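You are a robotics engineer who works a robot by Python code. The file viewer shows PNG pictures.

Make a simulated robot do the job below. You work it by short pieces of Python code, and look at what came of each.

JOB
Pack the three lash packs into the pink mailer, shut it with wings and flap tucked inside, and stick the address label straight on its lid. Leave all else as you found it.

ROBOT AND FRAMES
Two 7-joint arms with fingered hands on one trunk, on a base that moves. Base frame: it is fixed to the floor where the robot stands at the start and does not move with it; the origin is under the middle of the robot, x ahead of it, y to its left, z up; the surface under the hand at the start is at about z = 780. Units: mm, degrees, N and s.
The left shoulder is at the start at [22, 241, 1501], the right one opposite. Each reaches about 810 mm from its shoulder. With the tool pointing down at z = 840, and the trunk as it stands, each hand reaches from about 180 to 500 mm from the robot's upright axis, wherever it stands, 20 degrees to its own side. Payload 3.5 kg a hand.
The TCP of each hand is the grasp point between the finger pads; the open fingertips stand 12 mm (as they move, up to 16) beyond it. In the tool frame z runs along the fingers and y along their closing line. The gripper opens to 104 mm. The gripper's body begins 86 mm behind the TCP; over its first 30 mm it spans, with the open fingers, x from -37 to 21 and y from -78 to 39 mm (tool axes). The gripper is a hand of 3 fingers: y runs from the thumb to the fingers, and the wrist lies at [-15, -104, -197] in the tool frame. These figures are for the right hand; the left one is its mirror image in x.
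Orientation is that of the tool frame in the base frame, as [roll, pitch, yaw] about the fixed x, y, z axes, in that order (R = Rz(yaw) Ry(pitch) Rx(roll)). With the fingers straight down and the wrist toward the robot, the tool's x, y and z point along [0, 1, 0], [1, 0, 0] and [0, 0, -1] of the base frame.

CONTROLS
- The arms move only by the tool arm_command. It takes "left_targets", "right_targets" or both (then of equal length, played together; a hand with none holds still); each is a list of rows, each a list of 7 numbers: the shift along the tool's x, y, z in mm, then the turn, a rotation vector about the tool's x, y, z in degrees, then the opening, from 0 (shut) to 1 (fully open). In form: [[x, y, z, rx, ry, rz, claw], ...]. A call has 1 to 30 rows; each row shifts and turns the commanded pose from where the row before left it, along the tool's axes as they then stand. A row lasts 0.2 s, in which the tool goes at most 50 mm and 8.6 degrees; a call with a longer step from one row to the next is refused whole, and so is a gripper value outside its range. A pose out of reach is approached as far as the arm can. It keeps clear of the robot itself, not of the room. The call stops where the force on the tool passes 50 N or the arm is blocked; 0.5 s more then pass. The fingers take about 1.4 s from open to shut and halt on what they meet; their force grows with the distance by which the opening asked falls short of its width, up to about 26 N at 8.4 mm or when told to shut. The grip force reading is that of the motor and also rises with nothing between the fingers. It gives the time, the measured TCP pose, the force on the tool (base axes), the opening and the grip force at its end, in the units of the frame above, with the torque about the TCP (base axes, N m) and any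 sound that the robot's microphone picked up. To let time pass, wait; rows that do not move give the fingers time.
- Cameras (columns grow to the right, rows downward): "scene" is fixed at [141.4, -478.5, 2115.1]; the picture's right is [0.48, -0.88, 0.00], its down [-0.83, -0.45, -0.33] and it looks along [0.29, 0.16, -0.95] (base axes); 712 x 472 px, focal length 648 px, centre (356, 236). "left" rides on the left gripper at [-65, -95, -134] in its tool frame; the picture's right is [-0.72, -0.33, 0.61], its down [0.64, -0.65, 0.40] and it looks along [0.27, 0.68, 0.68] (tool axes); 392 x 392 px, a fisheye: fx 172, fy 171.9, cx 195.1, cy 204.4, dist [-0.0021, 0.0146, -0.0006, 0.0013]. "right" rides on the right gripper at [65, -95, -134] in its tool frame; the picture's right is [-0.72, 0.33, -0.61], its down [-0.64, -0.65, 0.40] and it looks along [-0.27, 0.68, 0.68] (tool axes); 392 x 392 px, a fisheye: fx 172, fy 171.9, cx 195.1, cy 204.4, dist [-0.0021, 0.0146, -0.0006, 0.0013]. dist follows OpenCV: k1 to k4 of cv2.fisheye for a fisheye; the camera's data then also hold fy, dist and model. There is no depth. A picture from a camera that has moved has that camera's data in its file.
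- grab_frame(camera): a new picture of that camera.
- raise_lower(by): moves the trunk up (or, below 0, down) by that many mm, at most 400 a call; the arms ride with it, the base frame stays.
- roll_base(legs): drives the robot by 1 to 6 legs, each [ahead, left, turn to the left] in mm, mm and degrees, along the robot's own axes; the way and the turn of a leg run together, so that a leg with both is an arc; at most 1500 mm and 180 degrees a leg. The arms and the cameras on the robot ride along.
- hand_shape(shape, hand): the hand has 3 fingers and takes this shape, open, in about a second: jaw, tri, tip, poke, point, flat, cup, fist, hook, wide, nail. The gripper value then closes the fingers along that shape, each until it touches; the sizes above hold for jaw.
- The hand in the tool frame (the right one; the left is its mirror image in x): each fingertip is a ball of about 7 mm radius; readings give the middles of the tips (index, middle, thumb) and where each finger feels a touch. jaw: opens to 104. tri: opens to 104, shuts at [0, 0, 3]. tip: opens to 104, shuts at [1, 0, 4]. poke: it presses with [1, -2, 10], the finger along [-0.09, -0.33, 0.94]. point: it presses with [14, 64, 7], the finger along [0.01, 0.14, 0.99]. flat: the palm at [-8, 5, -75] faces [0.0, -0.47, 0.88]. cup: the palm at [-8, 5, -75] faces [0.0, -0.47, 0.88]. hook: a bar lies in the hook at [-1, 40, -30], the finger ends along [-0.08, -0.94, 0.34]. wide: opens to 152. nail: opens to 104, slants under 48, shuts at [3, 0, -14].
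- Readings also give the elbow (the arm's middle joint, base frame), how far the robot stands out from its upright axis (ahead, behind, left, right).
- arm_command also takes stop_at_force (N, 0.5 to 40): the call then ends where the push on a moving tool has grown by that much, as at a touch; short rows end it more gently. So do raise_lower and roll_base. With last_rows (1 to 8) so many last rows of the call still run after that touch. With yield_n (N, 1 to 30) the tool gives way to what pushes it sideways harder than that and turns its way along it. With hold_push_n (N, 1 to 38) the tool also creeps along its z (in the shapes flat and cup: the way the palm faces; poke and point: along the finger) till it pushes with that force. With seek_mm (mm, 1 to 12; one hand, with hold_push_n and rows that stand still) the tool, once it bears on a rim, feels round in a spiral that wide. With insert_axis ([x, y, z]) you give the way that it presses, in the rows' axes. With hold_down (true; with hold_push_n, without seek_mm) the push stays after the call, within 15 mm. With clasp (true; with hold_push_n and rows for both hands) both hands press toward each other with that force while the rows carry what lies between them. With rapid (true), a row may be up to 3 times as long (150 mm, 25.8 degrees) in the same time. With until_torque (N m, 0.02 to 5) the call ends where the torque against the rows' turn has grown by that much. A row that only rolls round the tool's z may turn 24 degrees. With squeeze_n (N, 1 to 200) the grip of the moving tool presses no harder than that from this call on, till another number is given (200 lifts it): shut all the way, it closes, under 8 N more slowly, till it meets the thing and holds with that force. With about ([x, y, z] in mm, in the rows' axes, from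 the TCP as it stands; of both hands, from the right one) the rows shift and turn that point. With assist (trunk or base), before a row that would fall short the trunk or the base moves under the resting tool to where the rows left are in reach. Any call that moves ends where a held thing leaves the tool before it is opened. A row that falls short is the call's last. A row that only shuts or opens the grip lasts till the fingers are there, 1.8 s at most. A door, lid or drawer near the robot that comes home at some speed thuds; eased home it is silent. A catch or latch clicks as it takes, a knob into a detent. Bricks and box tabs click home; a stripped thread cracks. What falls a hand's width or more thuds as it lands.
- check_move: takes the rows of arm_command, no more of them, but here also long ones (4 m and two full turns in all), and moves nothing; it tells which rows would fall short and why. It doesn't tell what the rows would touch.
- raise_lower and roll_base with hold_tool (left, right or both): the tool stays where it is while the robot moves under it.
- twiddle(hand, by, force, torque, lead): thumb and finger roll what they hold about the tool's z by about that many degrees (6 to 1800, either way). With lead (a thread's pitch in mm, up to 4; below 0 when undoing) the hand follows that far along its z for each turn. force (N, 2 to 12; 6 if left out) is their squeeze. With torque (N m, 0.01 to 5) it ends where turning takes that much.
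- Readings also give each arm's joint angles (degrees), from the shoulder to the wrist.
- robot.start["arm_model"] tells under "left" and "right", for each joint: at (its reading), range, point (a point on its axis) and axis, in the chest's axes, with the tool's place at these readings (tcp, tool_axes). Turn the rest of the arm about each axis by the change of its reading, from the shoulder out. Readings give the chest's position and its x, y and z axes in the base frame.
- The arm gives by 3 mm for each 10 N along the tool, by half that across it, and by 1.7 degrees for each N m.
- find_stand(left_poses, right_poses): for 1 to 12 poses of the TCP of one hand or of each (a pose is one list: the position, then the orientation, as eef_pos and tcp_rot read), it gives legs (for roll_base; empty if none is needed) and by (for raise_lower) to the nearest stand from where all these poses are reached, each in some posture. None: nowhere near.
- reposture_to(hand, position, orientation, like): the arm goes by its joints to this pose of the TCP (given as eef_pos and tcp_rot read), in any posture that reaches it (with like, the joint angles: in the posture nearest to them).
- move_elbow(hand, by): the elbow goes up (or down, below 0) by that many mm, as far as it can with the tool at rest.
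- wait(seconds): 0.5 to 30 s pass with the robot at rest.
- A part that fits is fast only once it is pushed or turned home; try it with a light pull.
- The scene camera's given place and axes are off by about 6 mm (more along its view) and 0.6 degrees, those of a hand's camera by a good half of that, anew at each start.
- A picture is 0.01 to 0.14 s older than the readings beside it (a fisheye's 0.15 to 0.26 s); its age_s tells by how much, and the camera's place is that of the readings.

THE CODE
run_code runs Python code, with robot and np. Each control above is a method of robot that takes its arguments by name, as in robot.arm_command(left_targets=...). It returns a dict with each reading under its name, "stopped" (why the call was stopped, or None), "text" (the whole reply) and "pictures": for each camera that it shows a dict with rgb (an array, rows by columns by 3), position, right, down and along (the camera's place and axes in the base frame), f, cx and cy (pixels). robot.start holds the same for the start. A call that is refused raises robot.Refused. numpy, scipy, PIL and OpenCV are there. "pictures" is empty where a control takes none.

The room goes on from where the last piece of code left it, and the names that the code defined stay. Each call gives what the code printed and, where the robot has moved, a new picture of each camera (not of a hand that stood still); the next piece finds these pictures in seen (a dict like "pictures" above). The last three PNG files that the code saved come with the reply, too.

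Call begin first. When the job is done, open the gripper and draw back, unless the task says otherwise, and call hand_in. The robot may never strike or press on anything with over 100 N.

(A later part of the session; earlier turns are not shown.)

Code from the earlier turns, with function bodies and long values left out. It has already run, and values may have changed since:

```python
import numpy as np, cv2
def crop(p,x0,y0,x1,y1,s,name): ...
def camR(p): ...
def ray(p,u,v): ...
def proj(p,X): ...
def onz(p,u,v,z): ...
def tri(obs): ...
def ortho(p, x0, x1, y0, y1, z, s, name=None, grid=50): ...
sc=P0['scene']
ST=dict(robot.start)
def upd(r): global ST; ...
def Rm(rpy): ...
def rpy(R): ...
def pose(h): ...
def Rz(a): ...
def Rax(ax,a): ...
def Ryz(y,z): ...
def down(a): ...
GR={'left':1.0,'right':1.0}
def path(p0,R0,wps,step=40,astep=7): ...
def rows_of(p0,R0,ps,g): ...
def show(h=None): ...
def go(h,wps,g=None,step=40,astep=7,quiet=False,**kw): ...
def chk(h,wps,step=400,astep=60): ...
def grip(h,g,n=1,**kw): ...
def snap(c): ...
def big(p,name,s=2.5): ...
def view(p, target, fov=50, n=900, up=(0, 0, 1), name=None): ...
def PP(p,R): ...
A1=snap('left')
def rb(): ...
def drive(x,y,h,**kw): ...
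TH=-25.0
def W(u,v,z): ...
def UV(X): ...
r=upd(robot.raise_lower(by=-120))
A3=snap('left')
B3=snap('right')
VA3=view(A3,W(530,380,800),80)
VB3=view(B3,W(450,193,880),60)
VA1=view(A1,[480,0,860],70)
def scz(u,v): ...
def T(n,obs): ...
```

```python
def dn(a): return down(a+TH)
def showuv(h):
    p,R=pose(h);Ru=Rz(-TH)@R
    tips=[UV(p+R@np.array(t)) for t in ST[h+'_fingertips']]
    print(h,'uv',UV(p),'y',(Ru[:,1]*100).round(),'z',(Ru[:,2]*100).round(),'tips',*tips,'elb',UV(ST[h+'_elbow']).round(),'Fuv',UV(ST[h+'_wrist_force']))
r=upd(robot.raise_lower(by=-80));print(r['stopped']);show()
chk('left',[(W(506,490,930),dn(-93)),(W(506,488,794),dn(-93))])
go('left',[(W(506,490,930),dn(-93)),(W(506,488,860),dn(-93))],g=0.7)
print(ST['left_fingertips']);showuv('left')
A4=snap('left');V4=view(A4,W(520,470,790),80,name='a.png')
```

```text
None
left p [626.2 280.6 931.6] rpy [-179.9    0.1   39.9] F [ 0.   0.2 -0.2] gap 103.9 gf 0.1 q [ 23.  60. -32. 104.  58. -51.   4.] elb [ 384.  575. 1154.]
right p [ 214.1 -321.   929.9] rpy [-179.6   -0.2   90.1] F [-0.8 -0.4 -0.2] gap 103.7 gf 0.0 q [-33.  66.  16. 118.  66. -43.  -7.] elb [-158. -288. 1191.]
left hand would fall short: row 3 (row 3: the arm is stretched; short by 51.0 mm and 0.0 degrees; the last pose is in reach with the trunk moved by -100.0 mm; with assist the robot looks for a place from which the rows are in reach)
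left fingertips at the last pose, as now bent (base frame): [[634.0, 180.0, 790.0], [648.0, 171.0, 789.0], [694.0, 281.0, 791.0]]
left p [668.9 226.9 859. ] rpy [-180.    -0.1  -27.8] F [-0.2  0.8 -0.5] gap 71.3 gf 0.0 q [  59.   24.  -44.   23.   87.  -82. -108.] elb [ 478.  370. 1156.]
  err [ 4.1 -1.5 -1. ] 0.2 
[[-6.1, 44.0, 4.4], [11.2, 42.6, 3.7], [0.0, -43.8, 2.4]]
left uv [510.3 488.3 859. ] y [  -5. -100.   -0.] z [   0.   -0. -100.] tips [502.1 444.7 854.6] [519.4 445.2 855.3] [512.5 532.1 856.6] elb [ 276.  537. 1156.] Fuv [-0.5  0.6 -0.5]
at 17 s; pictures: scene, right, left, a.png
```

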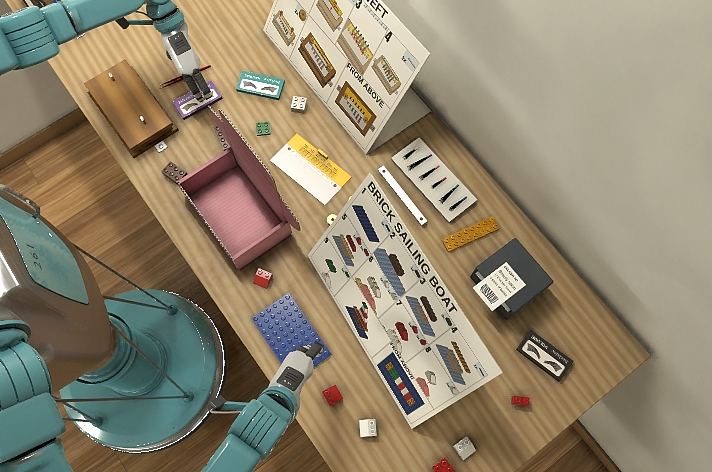

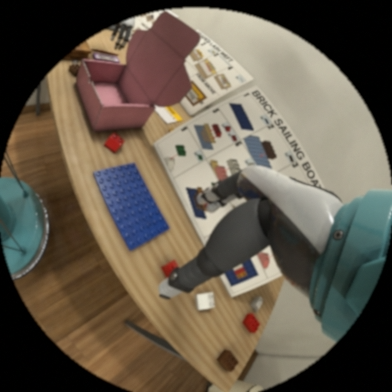

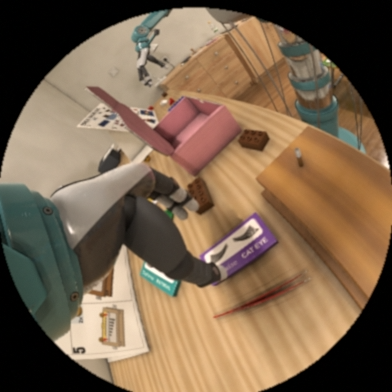

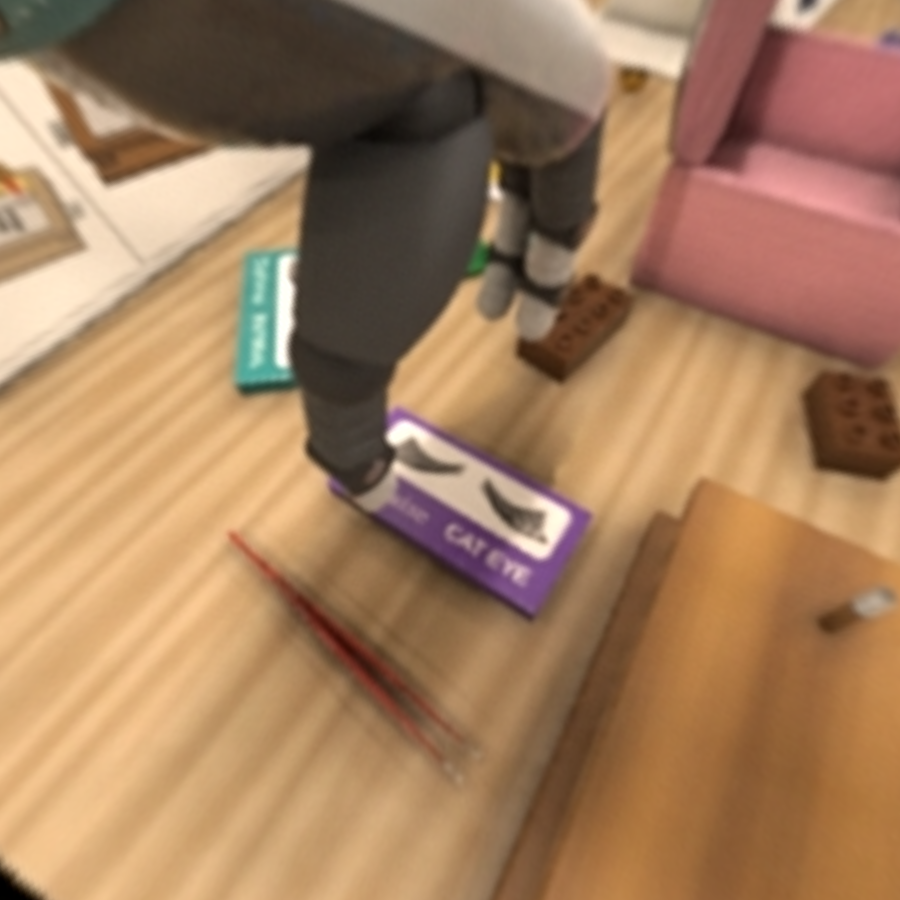

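```python
for uv in [(396,410),(592,515),(533,612),(330,485)]: print(UV(onz(V4,*uv,791)))
T('c',[(V4,592,515),(VA3,400,594)]);T('c',[(V4,533,612),(VA3,334,628)]);T('c',[(V4,396,410),(VA3,341,477)])
for uv in [(232,535),(455,780),(475,755)]: print('tw',UV(onz(V4,*uv,782)))
r=upd(robot.roll_base(legs=[[90,0,0]],hold_tool='both'));print(r['stopped'],rb(),UV([*rb()[:2],0]));show();showuv('left');print(ST['stands out'])
chk('left',[(W(506,488,794),dn(-93))])
```

```text
[553.8 464.4 791. ]
[451.3 467.5 791. ]
[454.3 517.3 791. ]
[554.9 513.6 791. ]
c uvz [452.3 467.7 792.8] xyz [607.6 232.8 792.8] [array([-1.3, -2.6]), array([-0.1,  1.9])]
c uvz [455.7 515.5 789.8] xyz [630.9 274.6 789.8] [array([-1.8, -4.9]), array([-0.6,  3. ])]
c uvz [557.8 461.3 787.6] xyz [700.5 182.3 787.6] [array([-2.6, -3.4]), array([0.7, 2.6])]
tw [580.  551.9 782. ]
tw [451.6 578.9 782. ]
tw [449.5 569.  782. ]
None [149.9 138.5 -25.2] [ 77.3 188.9   0. ]
left p [668.9 226.9 858.7] rpy [-179.9    0.   -27.6] F [0.1 0.8 0.5] gap 71.3 gf 0.0 q [ 36.  45. -41.  72.  92. -76. -87.] elb [ 503.  464. 1120.]
right p [ 216.8 -321.5  929.2] rpy [-179.7   -0.2   90.2] F [ 0.6  0.1 -0.4] gap 103.7 gf 0.0 q [-57.  50.  36. 130.  67. -45. -18.] elb [-145. -254. 1188.]
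left uv [510.3 488.3 858.7] y [  -5. -100.   -0.] z [   0.    0. -100.] tips [502.2 444.7 854.2] [519.6 445.3 854.9] [512.3 532.1 856.4] elb [ 260.  633. 1120.] Fuv [-0.2  0.8  0.5]
[493.0, 240.0, 514.0, 553.0]
every row is in reach
left fingertips at the last pose, as now bent (base frame): [[639.0, 193.0, 789.0], [654.0, 185.0, 789.0], [685.0, 267.0, 790.0]]
at 20 s; pictures: scene
```

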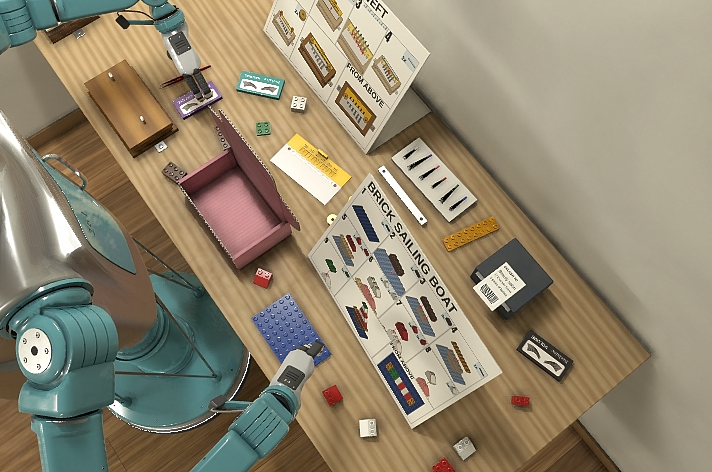

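```python
go('left',[(W(503,489,812),dn(-92))])
go('left',[(W(503,489,786),dn(-92))],step=4,stop_at_force=3)
showuv('left');print(ST['text'])
```

```text
left p [660.7 229.6 811.5] rpy [180.    0.1 -27.1] F [ 0.2  0.5 -0.5] gap 71.3 gf 0.0 q [ 34.  41. -42.  65.  91. -72. -93.] elb [ 491.  446. 1103.]
  err [-1.8 -1.  -0.5] 0.1 
STOPPED stopped in row 7 (left hand): the force on the tool changed by as much as was asked; the commanded pose now lies on the row's line, as far along as the tool got
left p [663.3 230.7 791. ] rpy [180.    0.  -27.1] F [0.7 0.2 0.4] gap 71.4 gf 0.0 q [ 34.  39. -42.  59.  91. -72. -97.] elb [ 496.  438. 1095.]
  err [0.8 0.1 5. ] 0.1 
left uv [503.7 489.4 791. ] y [  -4. -100.    0.] z [  -0.   -0. -100.] tips [495.9 445.7 786.6] [512.6 445.3 787.2] [505.3 533.2 788.6] elb [ 264.  606. 1095.] Fuv [0.5 0.5 0.4]
time: 22.3
left_eef_pos: [663.3, 230.7, 791.0]
left_tcp_rot: [180.0, 0.0, -27.1]
left_wrist_force: [0.7, 0.2, 0.4]
left_wrist_torque: [-0.03, -0.01, 0.0]
left_finger_gap: 71.4
left_grip_force: 0.0
left_shape: jaw
left_fingertips: [[-6.1, 44.0, 4.4], [10.6, 43.7, 3.8], [0.0, -43.8, 2.4]]
left_touch: [-, [7.7, 43.6, 11.7], -]
left_joint angles: [34.5, 38.6, -41.7, 58.9, 90.6, -71.7, -97.4]
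left_elbow: [495.9, 437.8, 1095.2]
right_eef_pos: [216.8, -321.5, 929.3]
right_tcp_rot: [-179.8, -0.1, 90.2]
right_wrist_force: [0.0, 0.1, 0.6]
right_wrist_torque: [-0.01, -0.01, 0.02]
right_finger_gap: 103.7
right_grip_force: 0.1
right_shape: jaw
right_fingertips: [[6.1, 57.5, 3.2], [-11.3, 59.4, 4.5], [-0.4, -58.9, 1.9]]
right_joint angles: [-56.8, 50.3, 36.0, 130.1, 67.3, -44.9, -18.5]
right_elbow: [-145.1, -254.2, 1188.5]
left joints allow a turn about the tool's z of: [90.0, -270.0]
trunk travel left (down, up): [-393.0, 361.0]
robot x, y, heading: [150.0, 138.5, -25.2]
stands out: [486.0, 240.0, 488.0, 554.0]
chest position: [170.3, 131.8, 1298.8]
chest axes: [[0.9039, -0.4228, -0.0648], [0.4237, 0.9058, 0.0001], [0.0587, -0.0275, 0.9979]]
stopped in row 7 (left hand): the force on the tool changed by as much as was asked; the commanded pose now lies on the row's line, as far along as the tool got
at 22 s; pictures: scene, left
```

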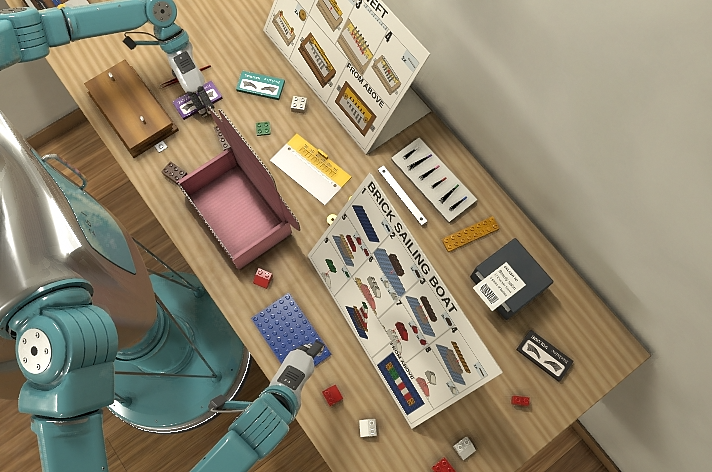

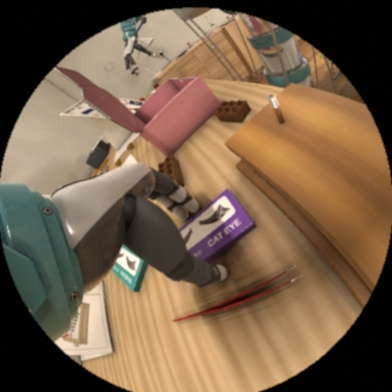

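```python
go('left',[(W(503.7,489.4,792.5),None)])
r=grip('left',0,squeeze_n=10);print(ST['left_fingertips'],ST.get('left_touch'))
go('left',[(W(503.7,489.4,830),None)],step=10)
print(ST['left_fingertips'],ST.get('left_touch'))
go('left',[(W(490,489.4,920),None)],step=25)
A5=snap('left');p,R=pose('left');V5=view(A5,p,60,name='a.png')
```

```text
left p [664.8 231.7 794.3] rpy [-179.9    0.1  -27.1] F [-0.3  1.  -0.8] gap 71.4 gf 0.0 q [ 34.  39. -42.  60.  91. -72. -97.] elb [ 495.  437. 1095.]
  err [1.5 1.  1.8] 0.1 
left p [664.9 231.7 794.4] rpy [-179.9    0.   -27.1] F [-0.4 -1.1 -0.5] gap 47.4 gf 10.0 q [ 34.  39. -42.  60.  91. -72. -97.] elb [ 495.  437. 1095.]
[[-6.0, 30.4, 3.3], [10.3, 31.0, 3.9], [0.3, -30.4, 3.1]] [[-6.3, 25.8, 3.7], [10.8, 25.9, 4.6], [0.7, -25.1, 3.2]]
left p [662.1 230.5 831.2] rpy [-179.9    0.   -27.1] F [-0.2 -0.4  0.5] gap 46.8 gf 10.2 q [ 34.  43. -40.  70.  91. -74. -90.] elb [ 495.  460. 1111.]
  err [-1.2 -0.2  1.2] 0.0 
[[-5.5, 30.0, 3.8], [10.3, 31.0, 3.9], [0.3, -30.4, 3.1]] [[-6.2, 25.7, 3.7], [10.7, 25.8, 3.5], [0.3, -26.1, 2.8]]
left p [649.7 235.  918.8] rpy [-179.9    0.   -27. ] F [ 0.2 -0.1  0.3] gap 46.8 gf 9.9 q [ 34.  52. -36.  88.  94. -78. -77.] elb [ 495.  498. 1138.]
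  err [-1.2 -1.5 -1.2] 0.1
at 27 s; pictures: scene, left, a.png
```

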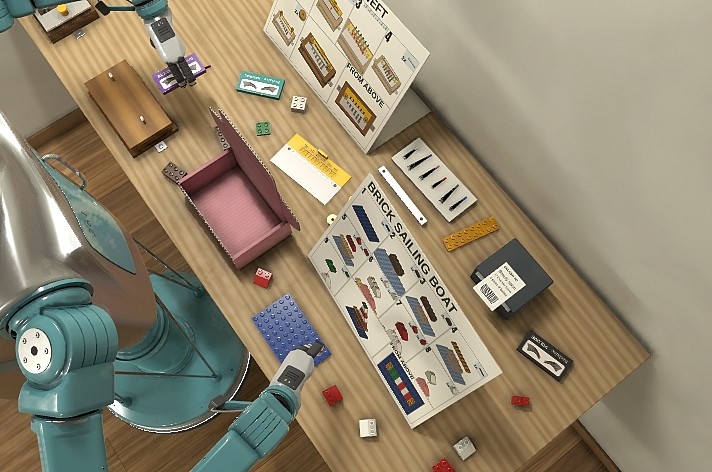

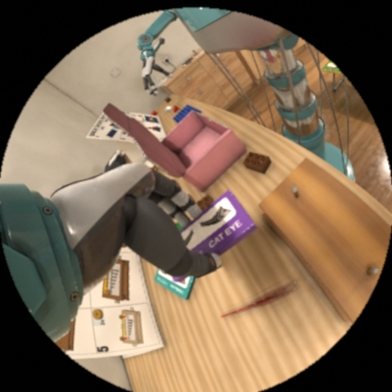

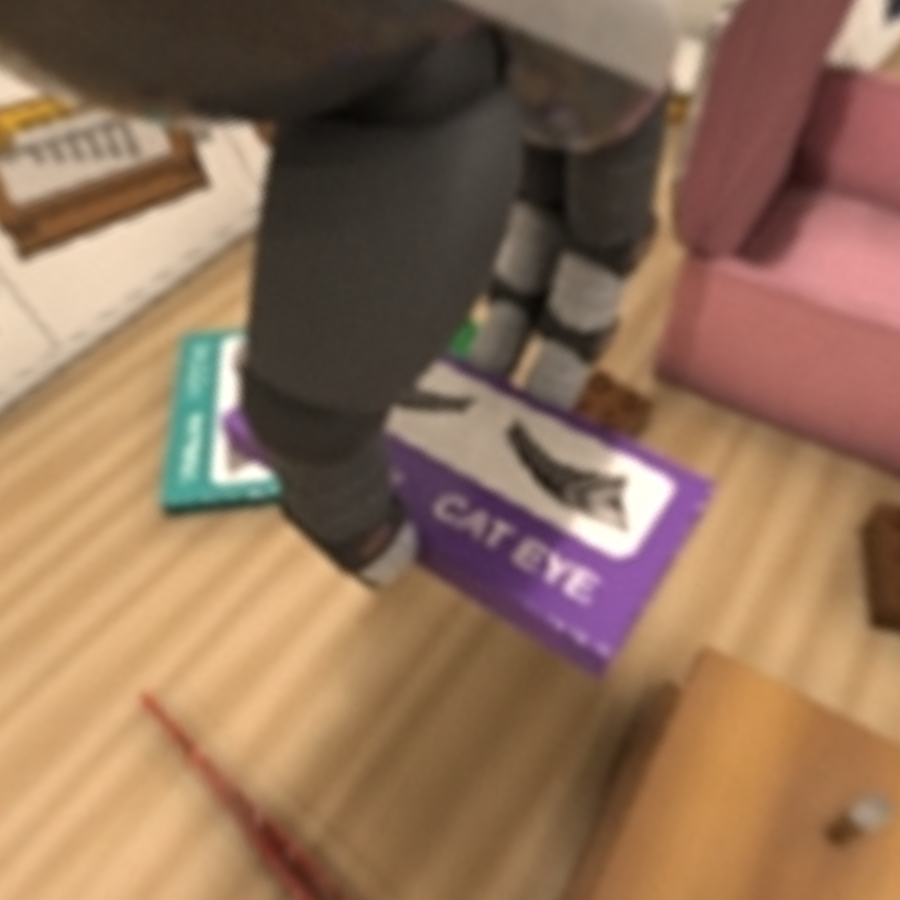

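```python
wp=[(W(410,450,930),dn(-50)),(W(400,330,930),dn(-15)),(W(420,194,920),dn(0))]
chk('left',wp+[(W(430,194,797),dn(0))])
go('left',wp,step=30,astep=6)
showuv('left')
A6=snap('left');V6=view(A6,W(430,194,830),80,name='a.png')
```

```text
every row is in reach
left fingertips at the last pose, as now bent (base frame): [[498.0, -23.0, 793.0], [506.0, -8.0, 793.0], [445.0, 8.0, 794.0]]
left p [465.   -0.3 920.9] rpy [-179.9    0.    65.3] F [-0.7  0.2 -0.1] gap 45.9 gf 10.6 q [ 12.   3. -54. 119. -21. -98.  48.] elb [ 344.  309. 1000.]
  err [2.4 1.4 0.9] 0.3 
left uv [421.6 196.2 920.9] y [100.   1.  -0.] z [  -0.   -0. -100.] tips [451.7 191.2 916.8] [452.5 206.7 916.9] [391.2 196.4 917.9] elb [ 181.  425. 1000.] Fuv [-0.7 -0.1 -0.1]
at 31 s; pictures: scene, left, a.png
```

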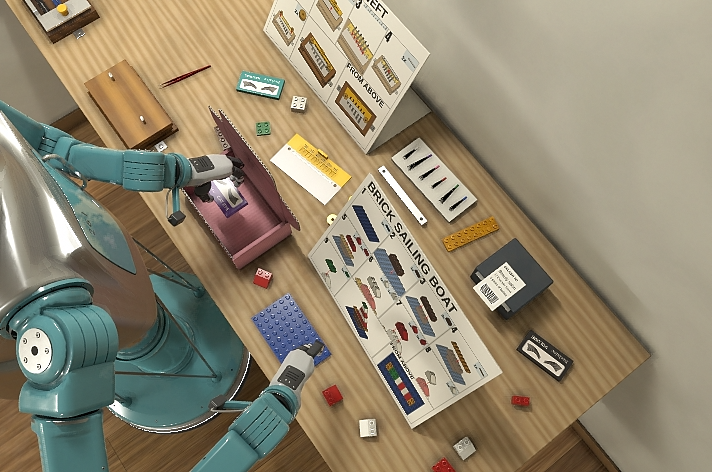

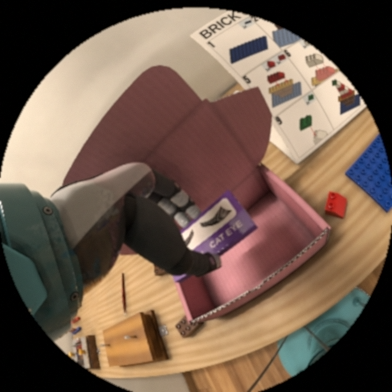

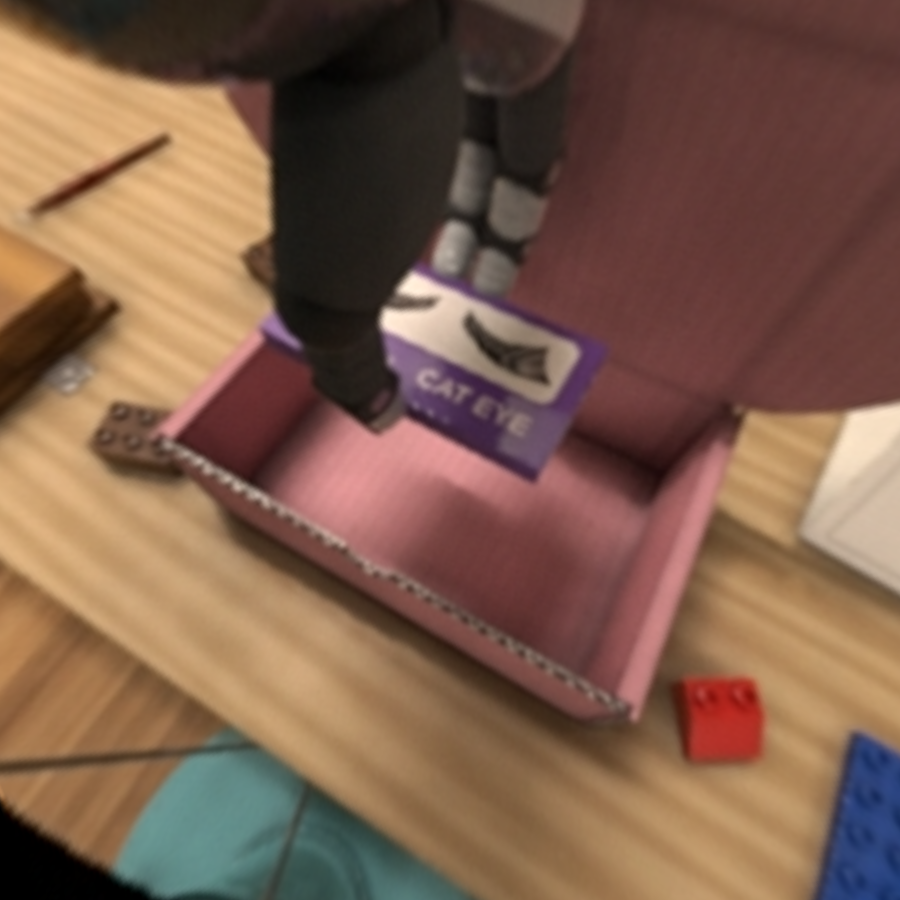

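```python
for uv in [(160,440),(638,720),(740,415),(660,472)]: print(UV(onz(V6,*uv,850)))
go('left',[(W(431,194,815),dn(0))],step=20)
go('left',[(W(431,194,790),dn(0))],step=3,stop_at_force=2.5)
showuv('left');print(ST.get('left_touch'))
A7=snap('left');V7=view(A7,W(430,194,800),80,name='a.png')
```

```text
[359.6 299.9 850. ]
[364.1  79.6 850. ]
[503.2  85.9 850. ]
[457.6 106.6 850. ]
left p [471.9  -6.7 813.9] rpy [179.6   0.3  64.7] F [0.8 0.4 0.4] gap 45.8 gf 10.6 q [ 10.   6. -55. 100. -23. -77.  57.] elb [337. 328. 998.]
  err [-0.7 -0.4 -1.1] 0.6 
STOPPED stopped in row 8 (left hand): the force on the tool changed by as much as was asked; the commanded pose now lies on the row's line, as far along as the tool got
left p [472.3  -6.3 797.1] rpy [-179.9   -0.1   65.1] F [-0.9 -0.3  1.8] gap 46.5 gf 10.2 q [  9.   5. -55.  96. -23. -75.  58.] elb [333. 325. 998.]
  err [-0.3  0.   7.1] 0.2 
left uv [430.7 193.9 797.1] y [100.   0.  -0.] z [  -0.    0. -100.] tips [460.8 188.8 793. ] [461.7 204.3 793.2] [400.3 194.1 794.1] elb [165. 435. 998.] Fuv [-0.7 -0.7  1.8]
[[-5.1, 26.4, 4.5], [11.2, 26.1, 4.1], [-0.8, -26.8, 4.1]]
at 35 s; pictures: scene, left, a.png
```

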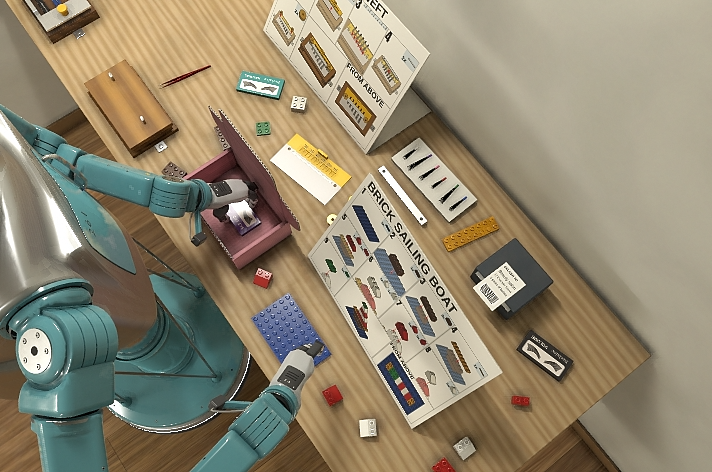

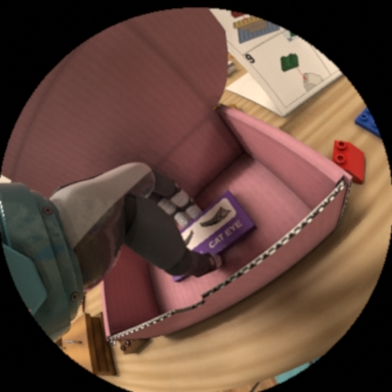

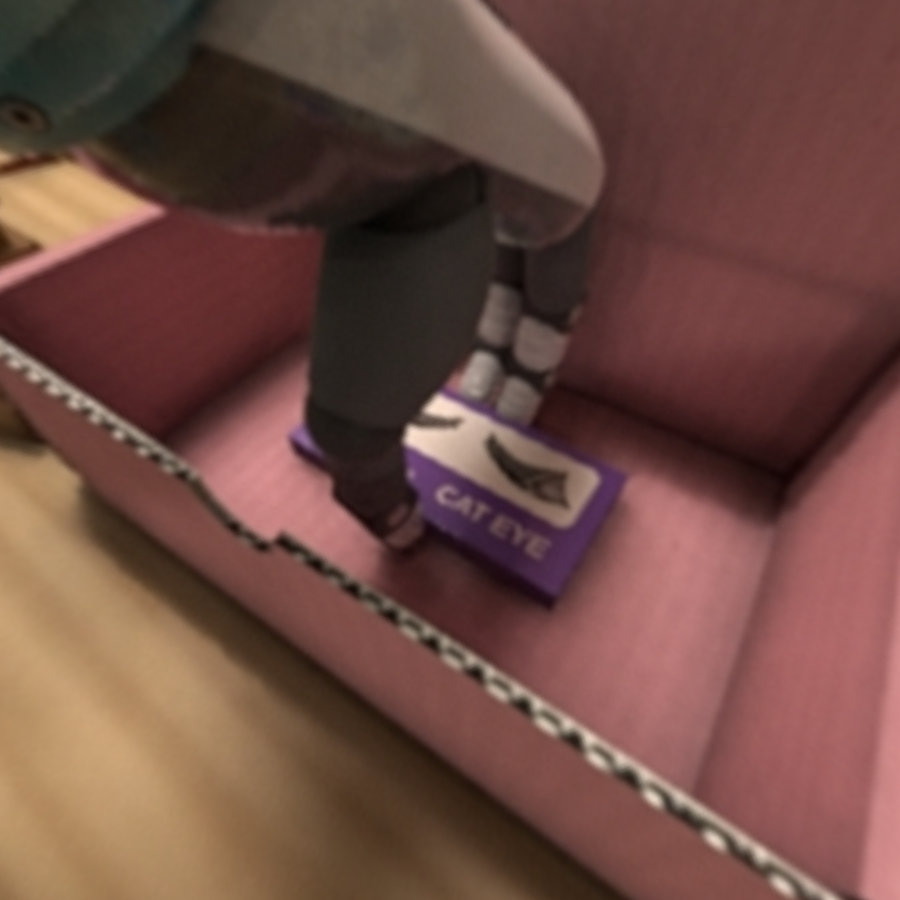

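```python
grip('left',0.6)
go('left',[(W(428,194,830),None)],step=15,quiet=True)
go('left',[(W(420,194,920),None)],step=30,quiet=True)
A8=snap('left');V8=view(A8,W(430,194,800),80,name='a.png')
wp=[(W(400,330,930),dn(-15)),(W(420,480,950),dn(-20)),(W(560,520,960),dn(10))]
chk('left',wp+[(W(650,500,940),dn(39)),(W(647,433,900),dn(39)),(W(647,433,793),dn(39))])
go('left',wp,step=35,astep=6,g=0.7)
showuv('left')
A9=snap('left');V9=view(A9,W(640,430,800),70,name='b.png')
```

```text
left p [471.9  -6.5 797.6] rpy [180.   -0.1  65.1] F [-0.1  0.1  0.1] gap 61.5 gf 0.0 q [  9.   5. -55.  96. -23. -75.  58.] elb [338. 330. 999.]
every row is in reach
left fingertips at the last pose, as now bent (base frame): [[810.0, 123.0, 789.0], [806.0, 139.0, 790.0], [734.0, 110.0, 791.0]]
left p [729.5 233.9 961.6] rpy [-179.5   -0.2   75. ] F [-0.1 -0.2  1. ] gap 73.2 gf 0.0 q [ 22.  44. -20. 111.  26. -80.  39.] elb [ 463.  487. 1094.]
  err [ 2.2 -0.7  1.6] 0.5 
left uv [562.3 520.3 961.6] y [98. 17. -1.] z [  -1.    0. -100.] tips [605.3 521.8 957.3] [602.7 538.7 957.6] [518.9 512.2 959.3] elb [ 214.  637. 1094.] Fuv [-0.  -0.2  1. ]
at 42 s; pictures: scene, left, a.png, b.png
```

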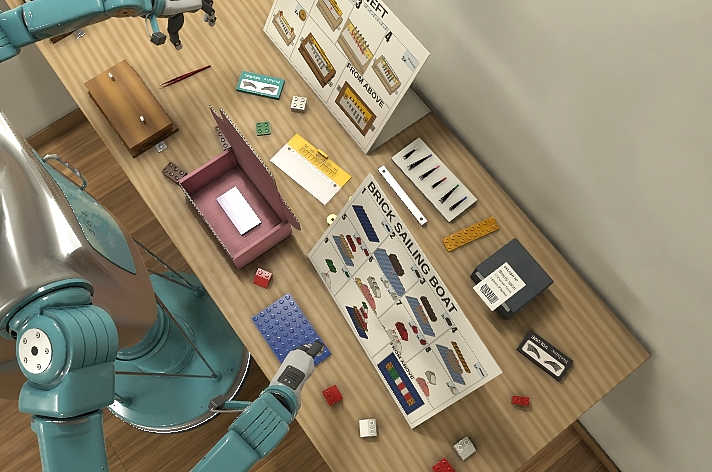

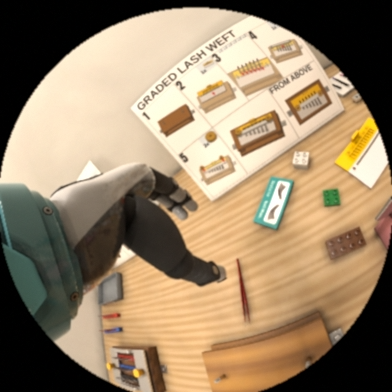

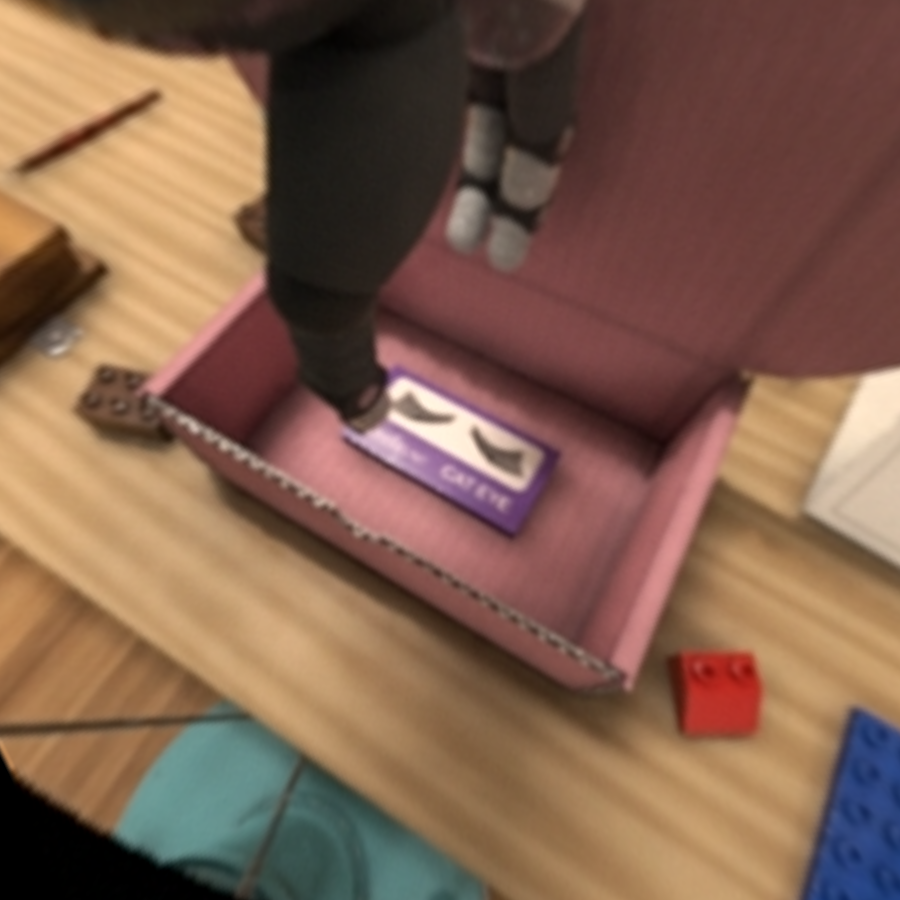

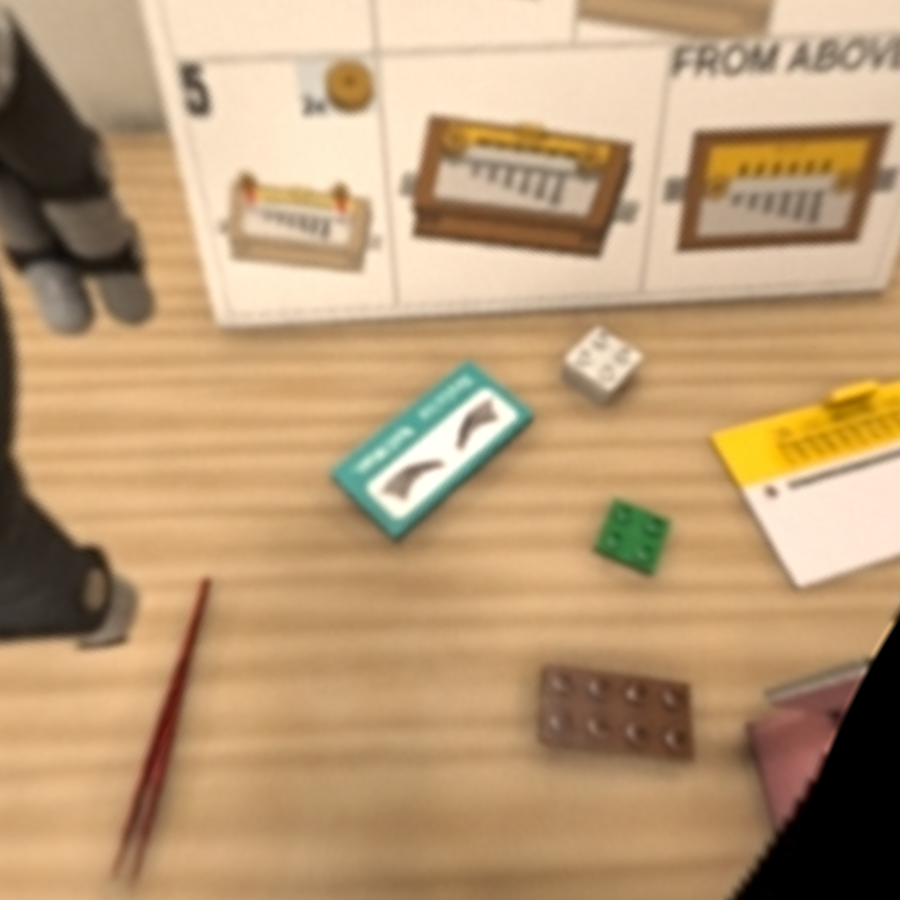

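```python
c=np.array([UV(onz(V9,*uv,791)) for uv in [(331,469),(469,360),(534,412),(394,533)]]);print(c,c.mean(0))
d=(c[1]-c[0])+(c[2]-c[3]);print(np.degrees(np.arctan2(d[1],d[0]))+90)
print('sign',UV(onz(V9,218,322,781)),UV(onz(V9,885,288,781)))
go('left',[(W(645,500,940),dn(37)),(W(646,436,900),dn(37)),(W(646,436,850),dn(37))],step=25,astep=6)
showuv('left')
A10=snap('left');V10=view(A10,W(640,430,800),70,name='a.png')
crop(snap('scene'),100,0,340,200,4,'b.png')
```

```text
[[637.  493.3 791. ]
 [703.6 415.3 791. ]
 [666.1 381.7 791. ]
 [599.1 460.6 791. ]] [651.4 437.7 791. ]
40.41688647492851
sign [748.7 568.5 781. ] [752.3 143.4 781. ]
left p [770.1 121.3 849.7] rpy [179.8   0.  101.8] F [ 1.1 -0.3 -0.3] gap 73.2 gf 0.1 q [ 35.  15. -34.  72.  -5. -76.  66.] elb [ 478.  325. 1060.]
  err [ 0.4 -0.8 -0.3] 0.3 
left uv [646.7 435.4 849.7] y [80. 60.  0.] z [   0.    0. -100.] tips [684.4 456.1 845.9] [674.5 470.  846.2] [611.6 408.7 846.8] elb [ 296.  496. 1060.] Fuv [ 1.1  0.2 -0.3]
at 44 s; pictures: scene, left, a.png, b.png
```

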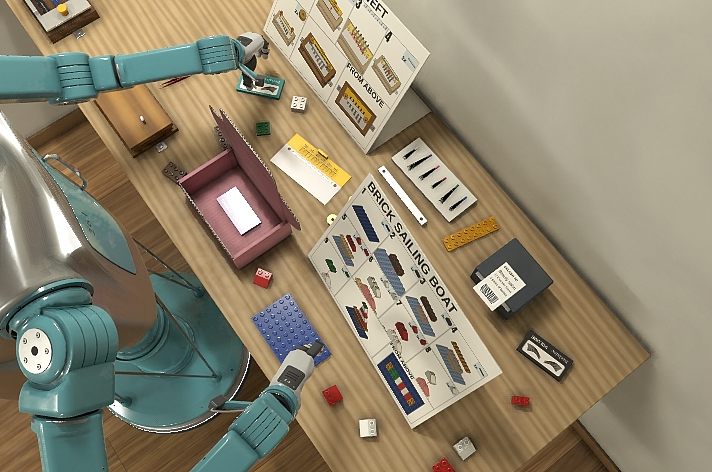

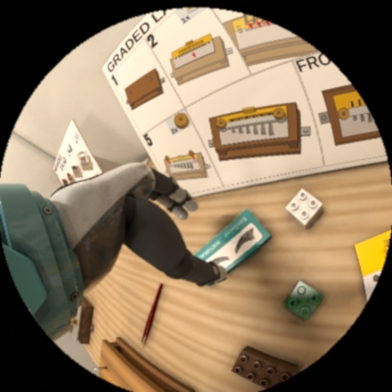

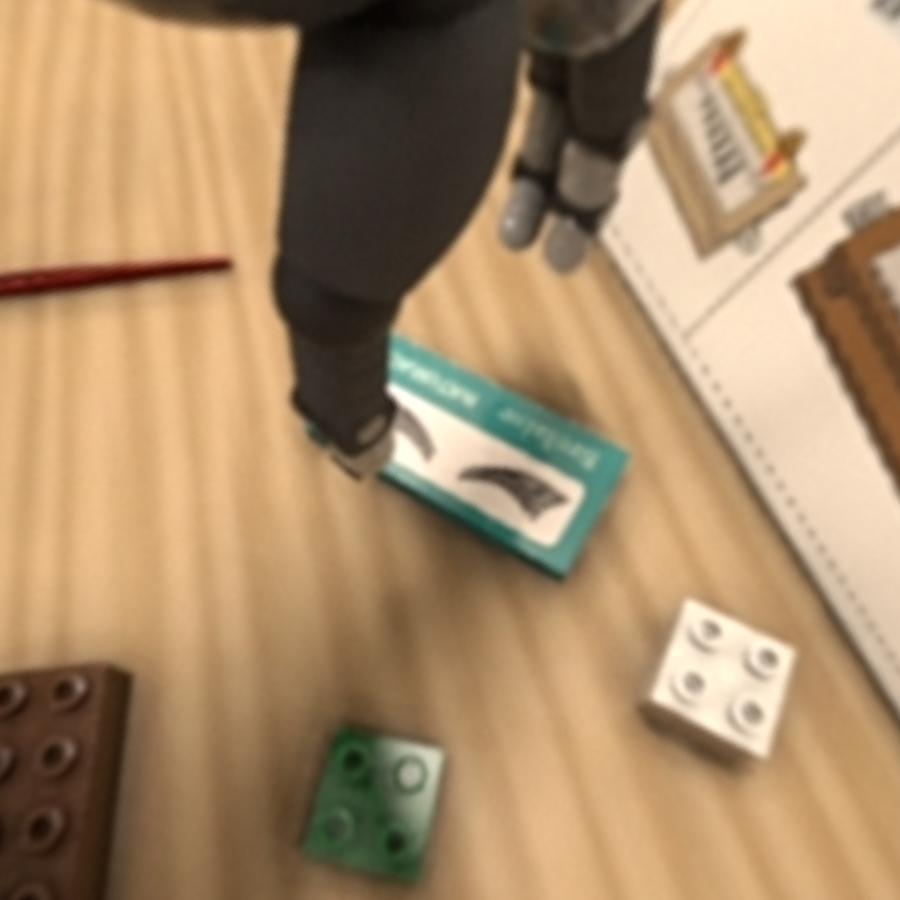

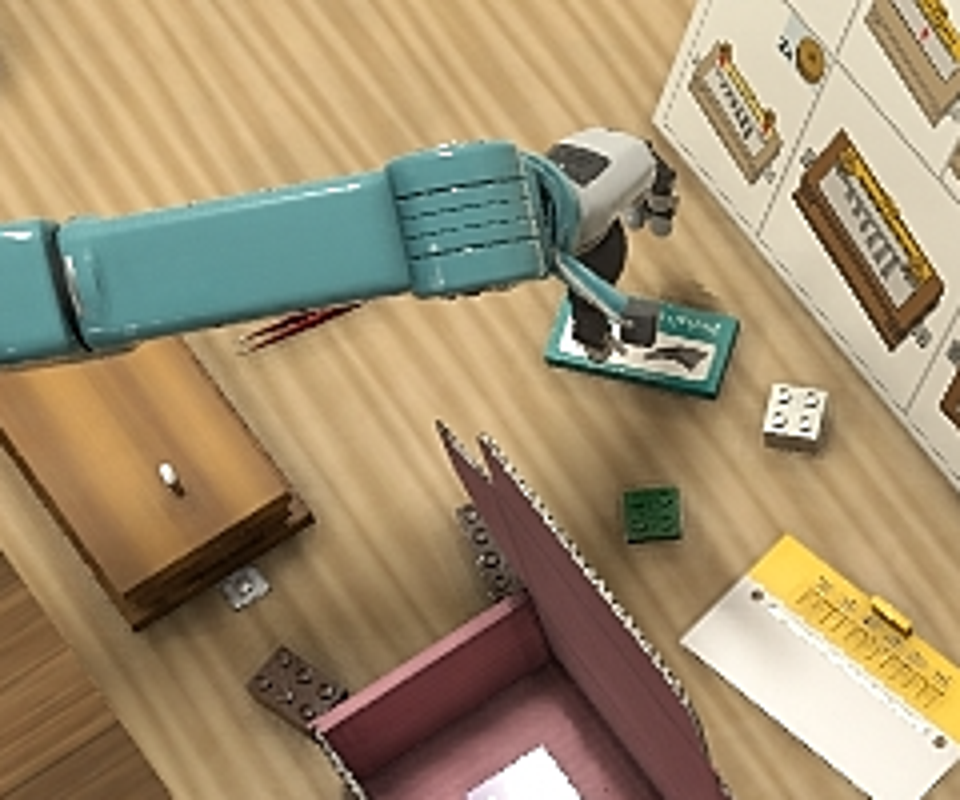

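```python
print([UV(onz(V10,*uv,791)) for uv in [(629,453),(563,573)]])
go('left',[(W(648,437,810),dn(38))],step=20)
go('left',[(W(648,437,788),dn(38))],step=4,stop_at_force=2.5)
showuv('left');print(ST.get('left_touch'))
p,R=pose('left')
if p[2]<794:
    r=upd(robot.arm_command(left_targets=[[0,0,-1.5,0,0,0,GR['left']]]))
    r=grip('left',0,squeeze_n=10);print(ST['left_fingertips'],ST.get('left_touch'))
    go('left',[(W(648,437,830),None)],step=10)
    go('left',[(W(645,470,900),None)],step=25)
    print(ST['left_fingertips'],ST.get('left_touch'))
```

```text
[array([700.5, 415.2, 791. ]), array([662. , 381.8, 791. ])]
left p [773.5 123.9 811.3] rpy [179.8  -0.1 102.9] F [-0.6  0.   0.1] gap 73.2 gf 0.0 q [ 36.  13. -34.  63.  -8. -69.  69.] elb [ 473.  312. 1058.]
  err [1.5 1.7 1.3] 0.2 
STOPPED stopped in row 6 (left hand): the force on the tool changed by as much as was asked; the commanded pose now lies on the row's line, as far along as the tool got
left p [770.4 123.6 792.4] rpy [179.9  -0.1 103.3] F [0.7 0.1 0.9] gap 73.3 gf 0.1 q [ 36.  11. -35.  58.  -9. -66.  71.] elb [ 470.  304. 1056.]
  err [-1.6  1.4  4.4] 0.3 
left uv [646.  437.6 792.4] y [78. 62.  0.] z [   0.    0. -100.] tips [683.1 459.3 788.6] [672.9 473.  788.8] [611.6 410.  789.6] elb [ 298.  475. 1056.] Fuv [0.6 0.4 0.9]
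[None, [8.1, 43.3, 11.6], None]
left p [771.4 121.4 793.4] rpy [179.9  -0.1 103.3] F [-0.6  0.6  0.4] gap 45.7 gf 10.1 q [ 36.  11. -34.  58.  -9. -66.  71.] elb [ 472.  301. 1058.]
[[-6.4, 29.0, 4.3], [10.6, 28.7, 4.2], [-1.1, -32.3, 3.0]] [[-5.8, 23.9, 4.2], [10.6, 24.7, 3.8], [-0.1, -27.2, 2.8]]
left p [772.5 123.9 831. ] rpy [179.9  -0.1 103.3] F [ 0.  -0.7  0. ] gap 44.7 gf 9.5 q [ 35.  13. -33.  67.  -7. -73.  68.] elb [ 474.  314. 1056.]
  err [0.5 1.7 1. ] 0.0 
left p [782.4 153.2 898.1] rpy [179.9   0.  103.3] F [0.  1.2 0.2] gap 44.7 gf 10.1 q [ 35.  19. -29.  81.  -2. -84.  61.] elb [ 488.  347. 1066.]
  err [-0.8 -0.2 -1.9] 0.1 
[[-6.4, 29.0, 4.3], [11.6, 28.3, 3.3], [-1.1, -32.3, 3.0]] [[-7.2, 24.3, 3.9], [11.4, 23.2, 4.8], [0.1, -27.6, 2.8]]
at 52 s; pictures: scene, left
```

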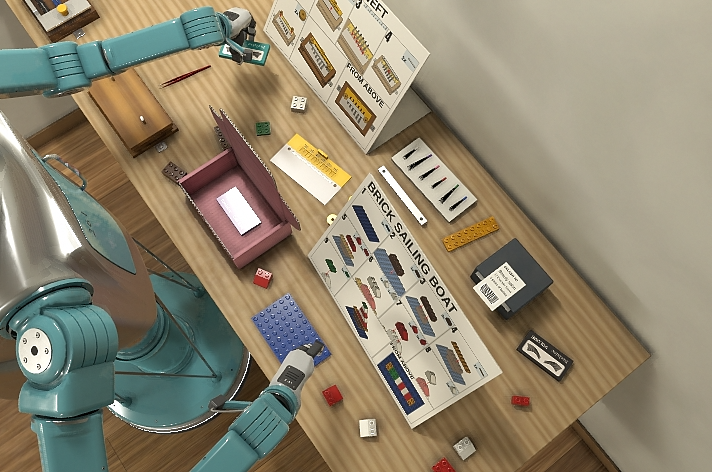

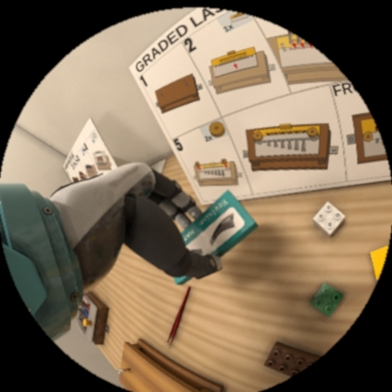

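```python
wp=[(W(635,515,945),dn(28)),(W(560,525,960),dn(10)),(W(420,480,950),dn(-20)),(W(400,330,930),dn(-15)),(W(420,194,920),dn(0))]
r=go('left',wp,step=35,astep=6)
print(ST.get('left_touch'))
go('left',[(W(432,194,828),dn(0))],step=20)
go('left',[(W(432,194,800),dn(0))],step=3,stop_at_force=2.5)
showuv('left');print(ST.get('left_touch'))
A7=snap('left');V7=view(A7,W(430,194,800),80,name='a.png')
```

```text
left p [461.5  -1.5 921.8] rpy [179.8  -0.1  64.6] F [-0.5  0.2 -0.5] gap 44.9 gf 10.2 q [ 11.   2. -53. 119. -23. -98.  46.] elb [335. 308. 998.]
  err [-1.1  0.2  1.8] 0.5 
[[-7.3, 24.4, 4.1], [10.6, 22.8, 4.4], [0.0, -27.6, 2.7]]
left p [475.2  -5.4 826.5] rpy [-179.9    0.3   65.1] F [0.7 0.6 0.4] gap 45.1 gf 10.1 q [  9.   5. -53. 102. -23. -79.  54.] elb [330. 326. 998.]
  err [ 1.7  1.3 -1.5] 0.3 
STOPPED stopped in row 9 (left hand): the force on the tool changed by as much as was asked; the commanded pose now lies on the row's line, as far along as the tool got
left p [472.4  -7.1 808.1] rpy [-180.     0.3   65. ] F [0.2 0.3 1.2] gap 45.1 gf 10.3 q [  8.   4. -53.  98. -24. -75.  56.] elb [326. 325. 998.]
  err [-1.1 -0.4  8.1] 0.3 
left uv [431.1 193.2 808.1] y [100.  -0.  -0.] z [  -0.   -1. -100.] tips [459.3 187.1 804.2] [457.8 203.3 804.1] [397.  193.  805.4] elb [158. 432. 998.] Fuv [0.1 0.4 1.2]
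[[-5.5, 23.0, 3.8], [10.5, 23.2, 4.3], [0.2, -28.8, 3.5]]
at 60 s; pictures: scene, left, a.png
```

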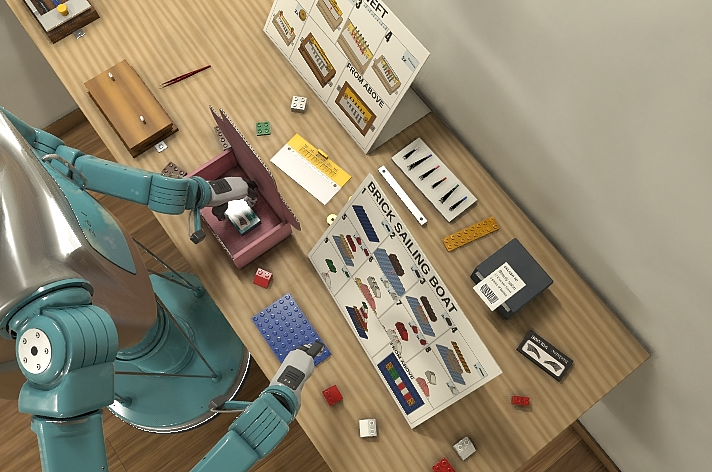

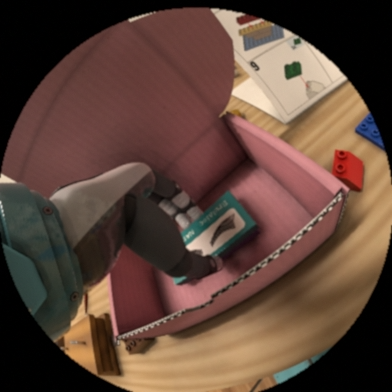

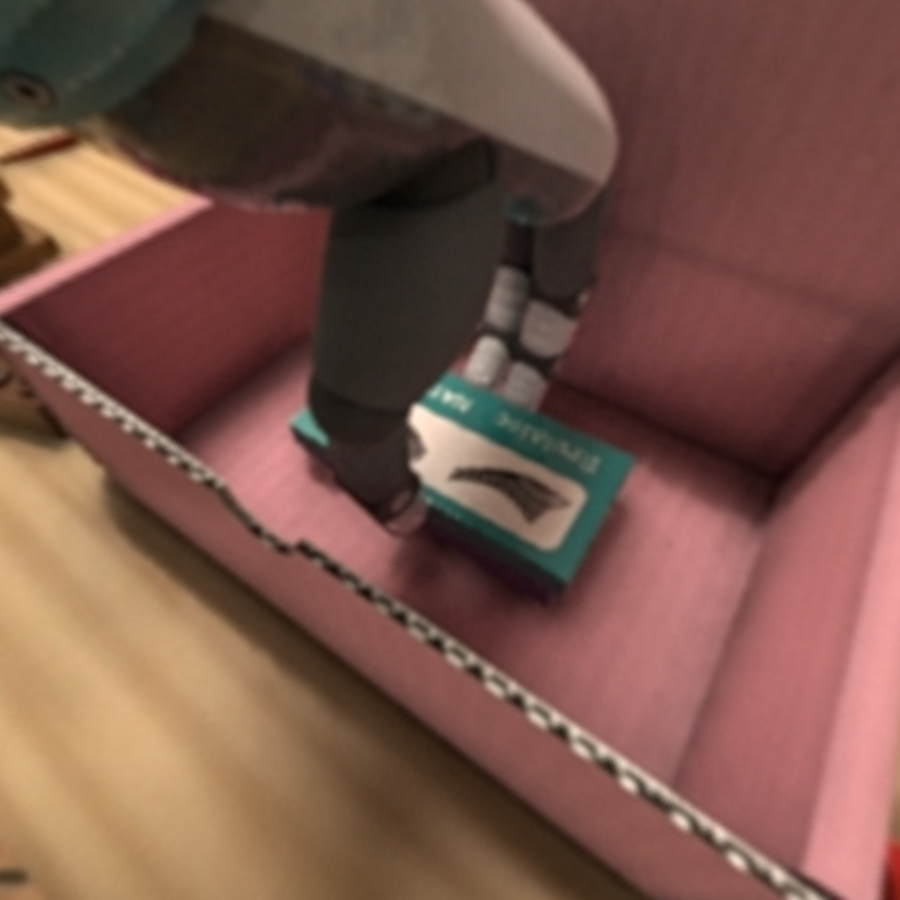

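```python
grip('left',0.58)
go('left',[(W(428,194,840),None)],step=15,quiet=True)
go('left',[(W(415,194,930),None)],step=30,quiet=True)
A8=snap('left');V8=view(A8,W(430,194,800),80,name='a.png')
go('left',[(W(380,330,980),dn(-40))],g=0.6)
showuv('left');showuv('right')
go('right',[(W(350,-260,1050),dn(-30))],g=0.7)
showuv('right')
B4=snap('right');big(B4,'b.png')
```

```text
left p [472.4  -7.  808. ] rpy [179.9   0.   65.1] F [-0.4  0.5 -0.7] gap 60.5 gf 0.0 q [  8.   4. -53.  98. -24. -76.  56.] elb [326. 325. 998.]
left p [479.5 115.4 971.3] rpy [180.    0.   31.4] F [ 0.3  0.1 -0.3] gap 61.5 gf 0.1 q [  8.  32. -34. 144.  20. -89.  20.] elb [ 392.  455. 1034.]
  err [ -4.4 -23.1  -8.7] 6.4 
left uv [385.8 307.2 971.3] y [ 83. -55.   0.] z [   0.   -0. -100.] tips [414.1 281.  967.6] [423.3 295.2 967.2] [353.4 329.3 968.3] elb [ 163.  578. 1034.] Fuv [ 0.2  0.2 -0.3]
right uv [ 332.4 -199.9  929.2] y [90. 43. -0.] z [  -0.    0. -100.] tips [ 381.9 -169.9  925.8] [ 391.  -184.9  924.5] [ 279.3 -225.4  927.5] elb [ -24. -292. 1188.] Fuv [-0.3  0.7  0.1]
right p [ 209.4 -369.6 1020.9] rpy [180.   -0.2  49.2] F [ 0.  -0.1  0.7] gap 74.3 gf 0.1 q [-42.  40.  48. 144.  47. -76.  26.] elb [-134. -223. 1133.]
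  err [  2.1  14.  -29.1] 14.2 
right uv [ 346.  -246.5 1020.9] y [ 96. -27.   0.] z [   0.    0. -100.] tips [ 389.3 -252.2 1016.4] [ 384.7 -268.5 1016.5] [ 303.2 -234.7 1017.5] elb [ -27. -259. 1133.] Fuv [ 0.  -0.1  0.7]
at 67 s; pictures: scene, right, left, a.png, b.png
```

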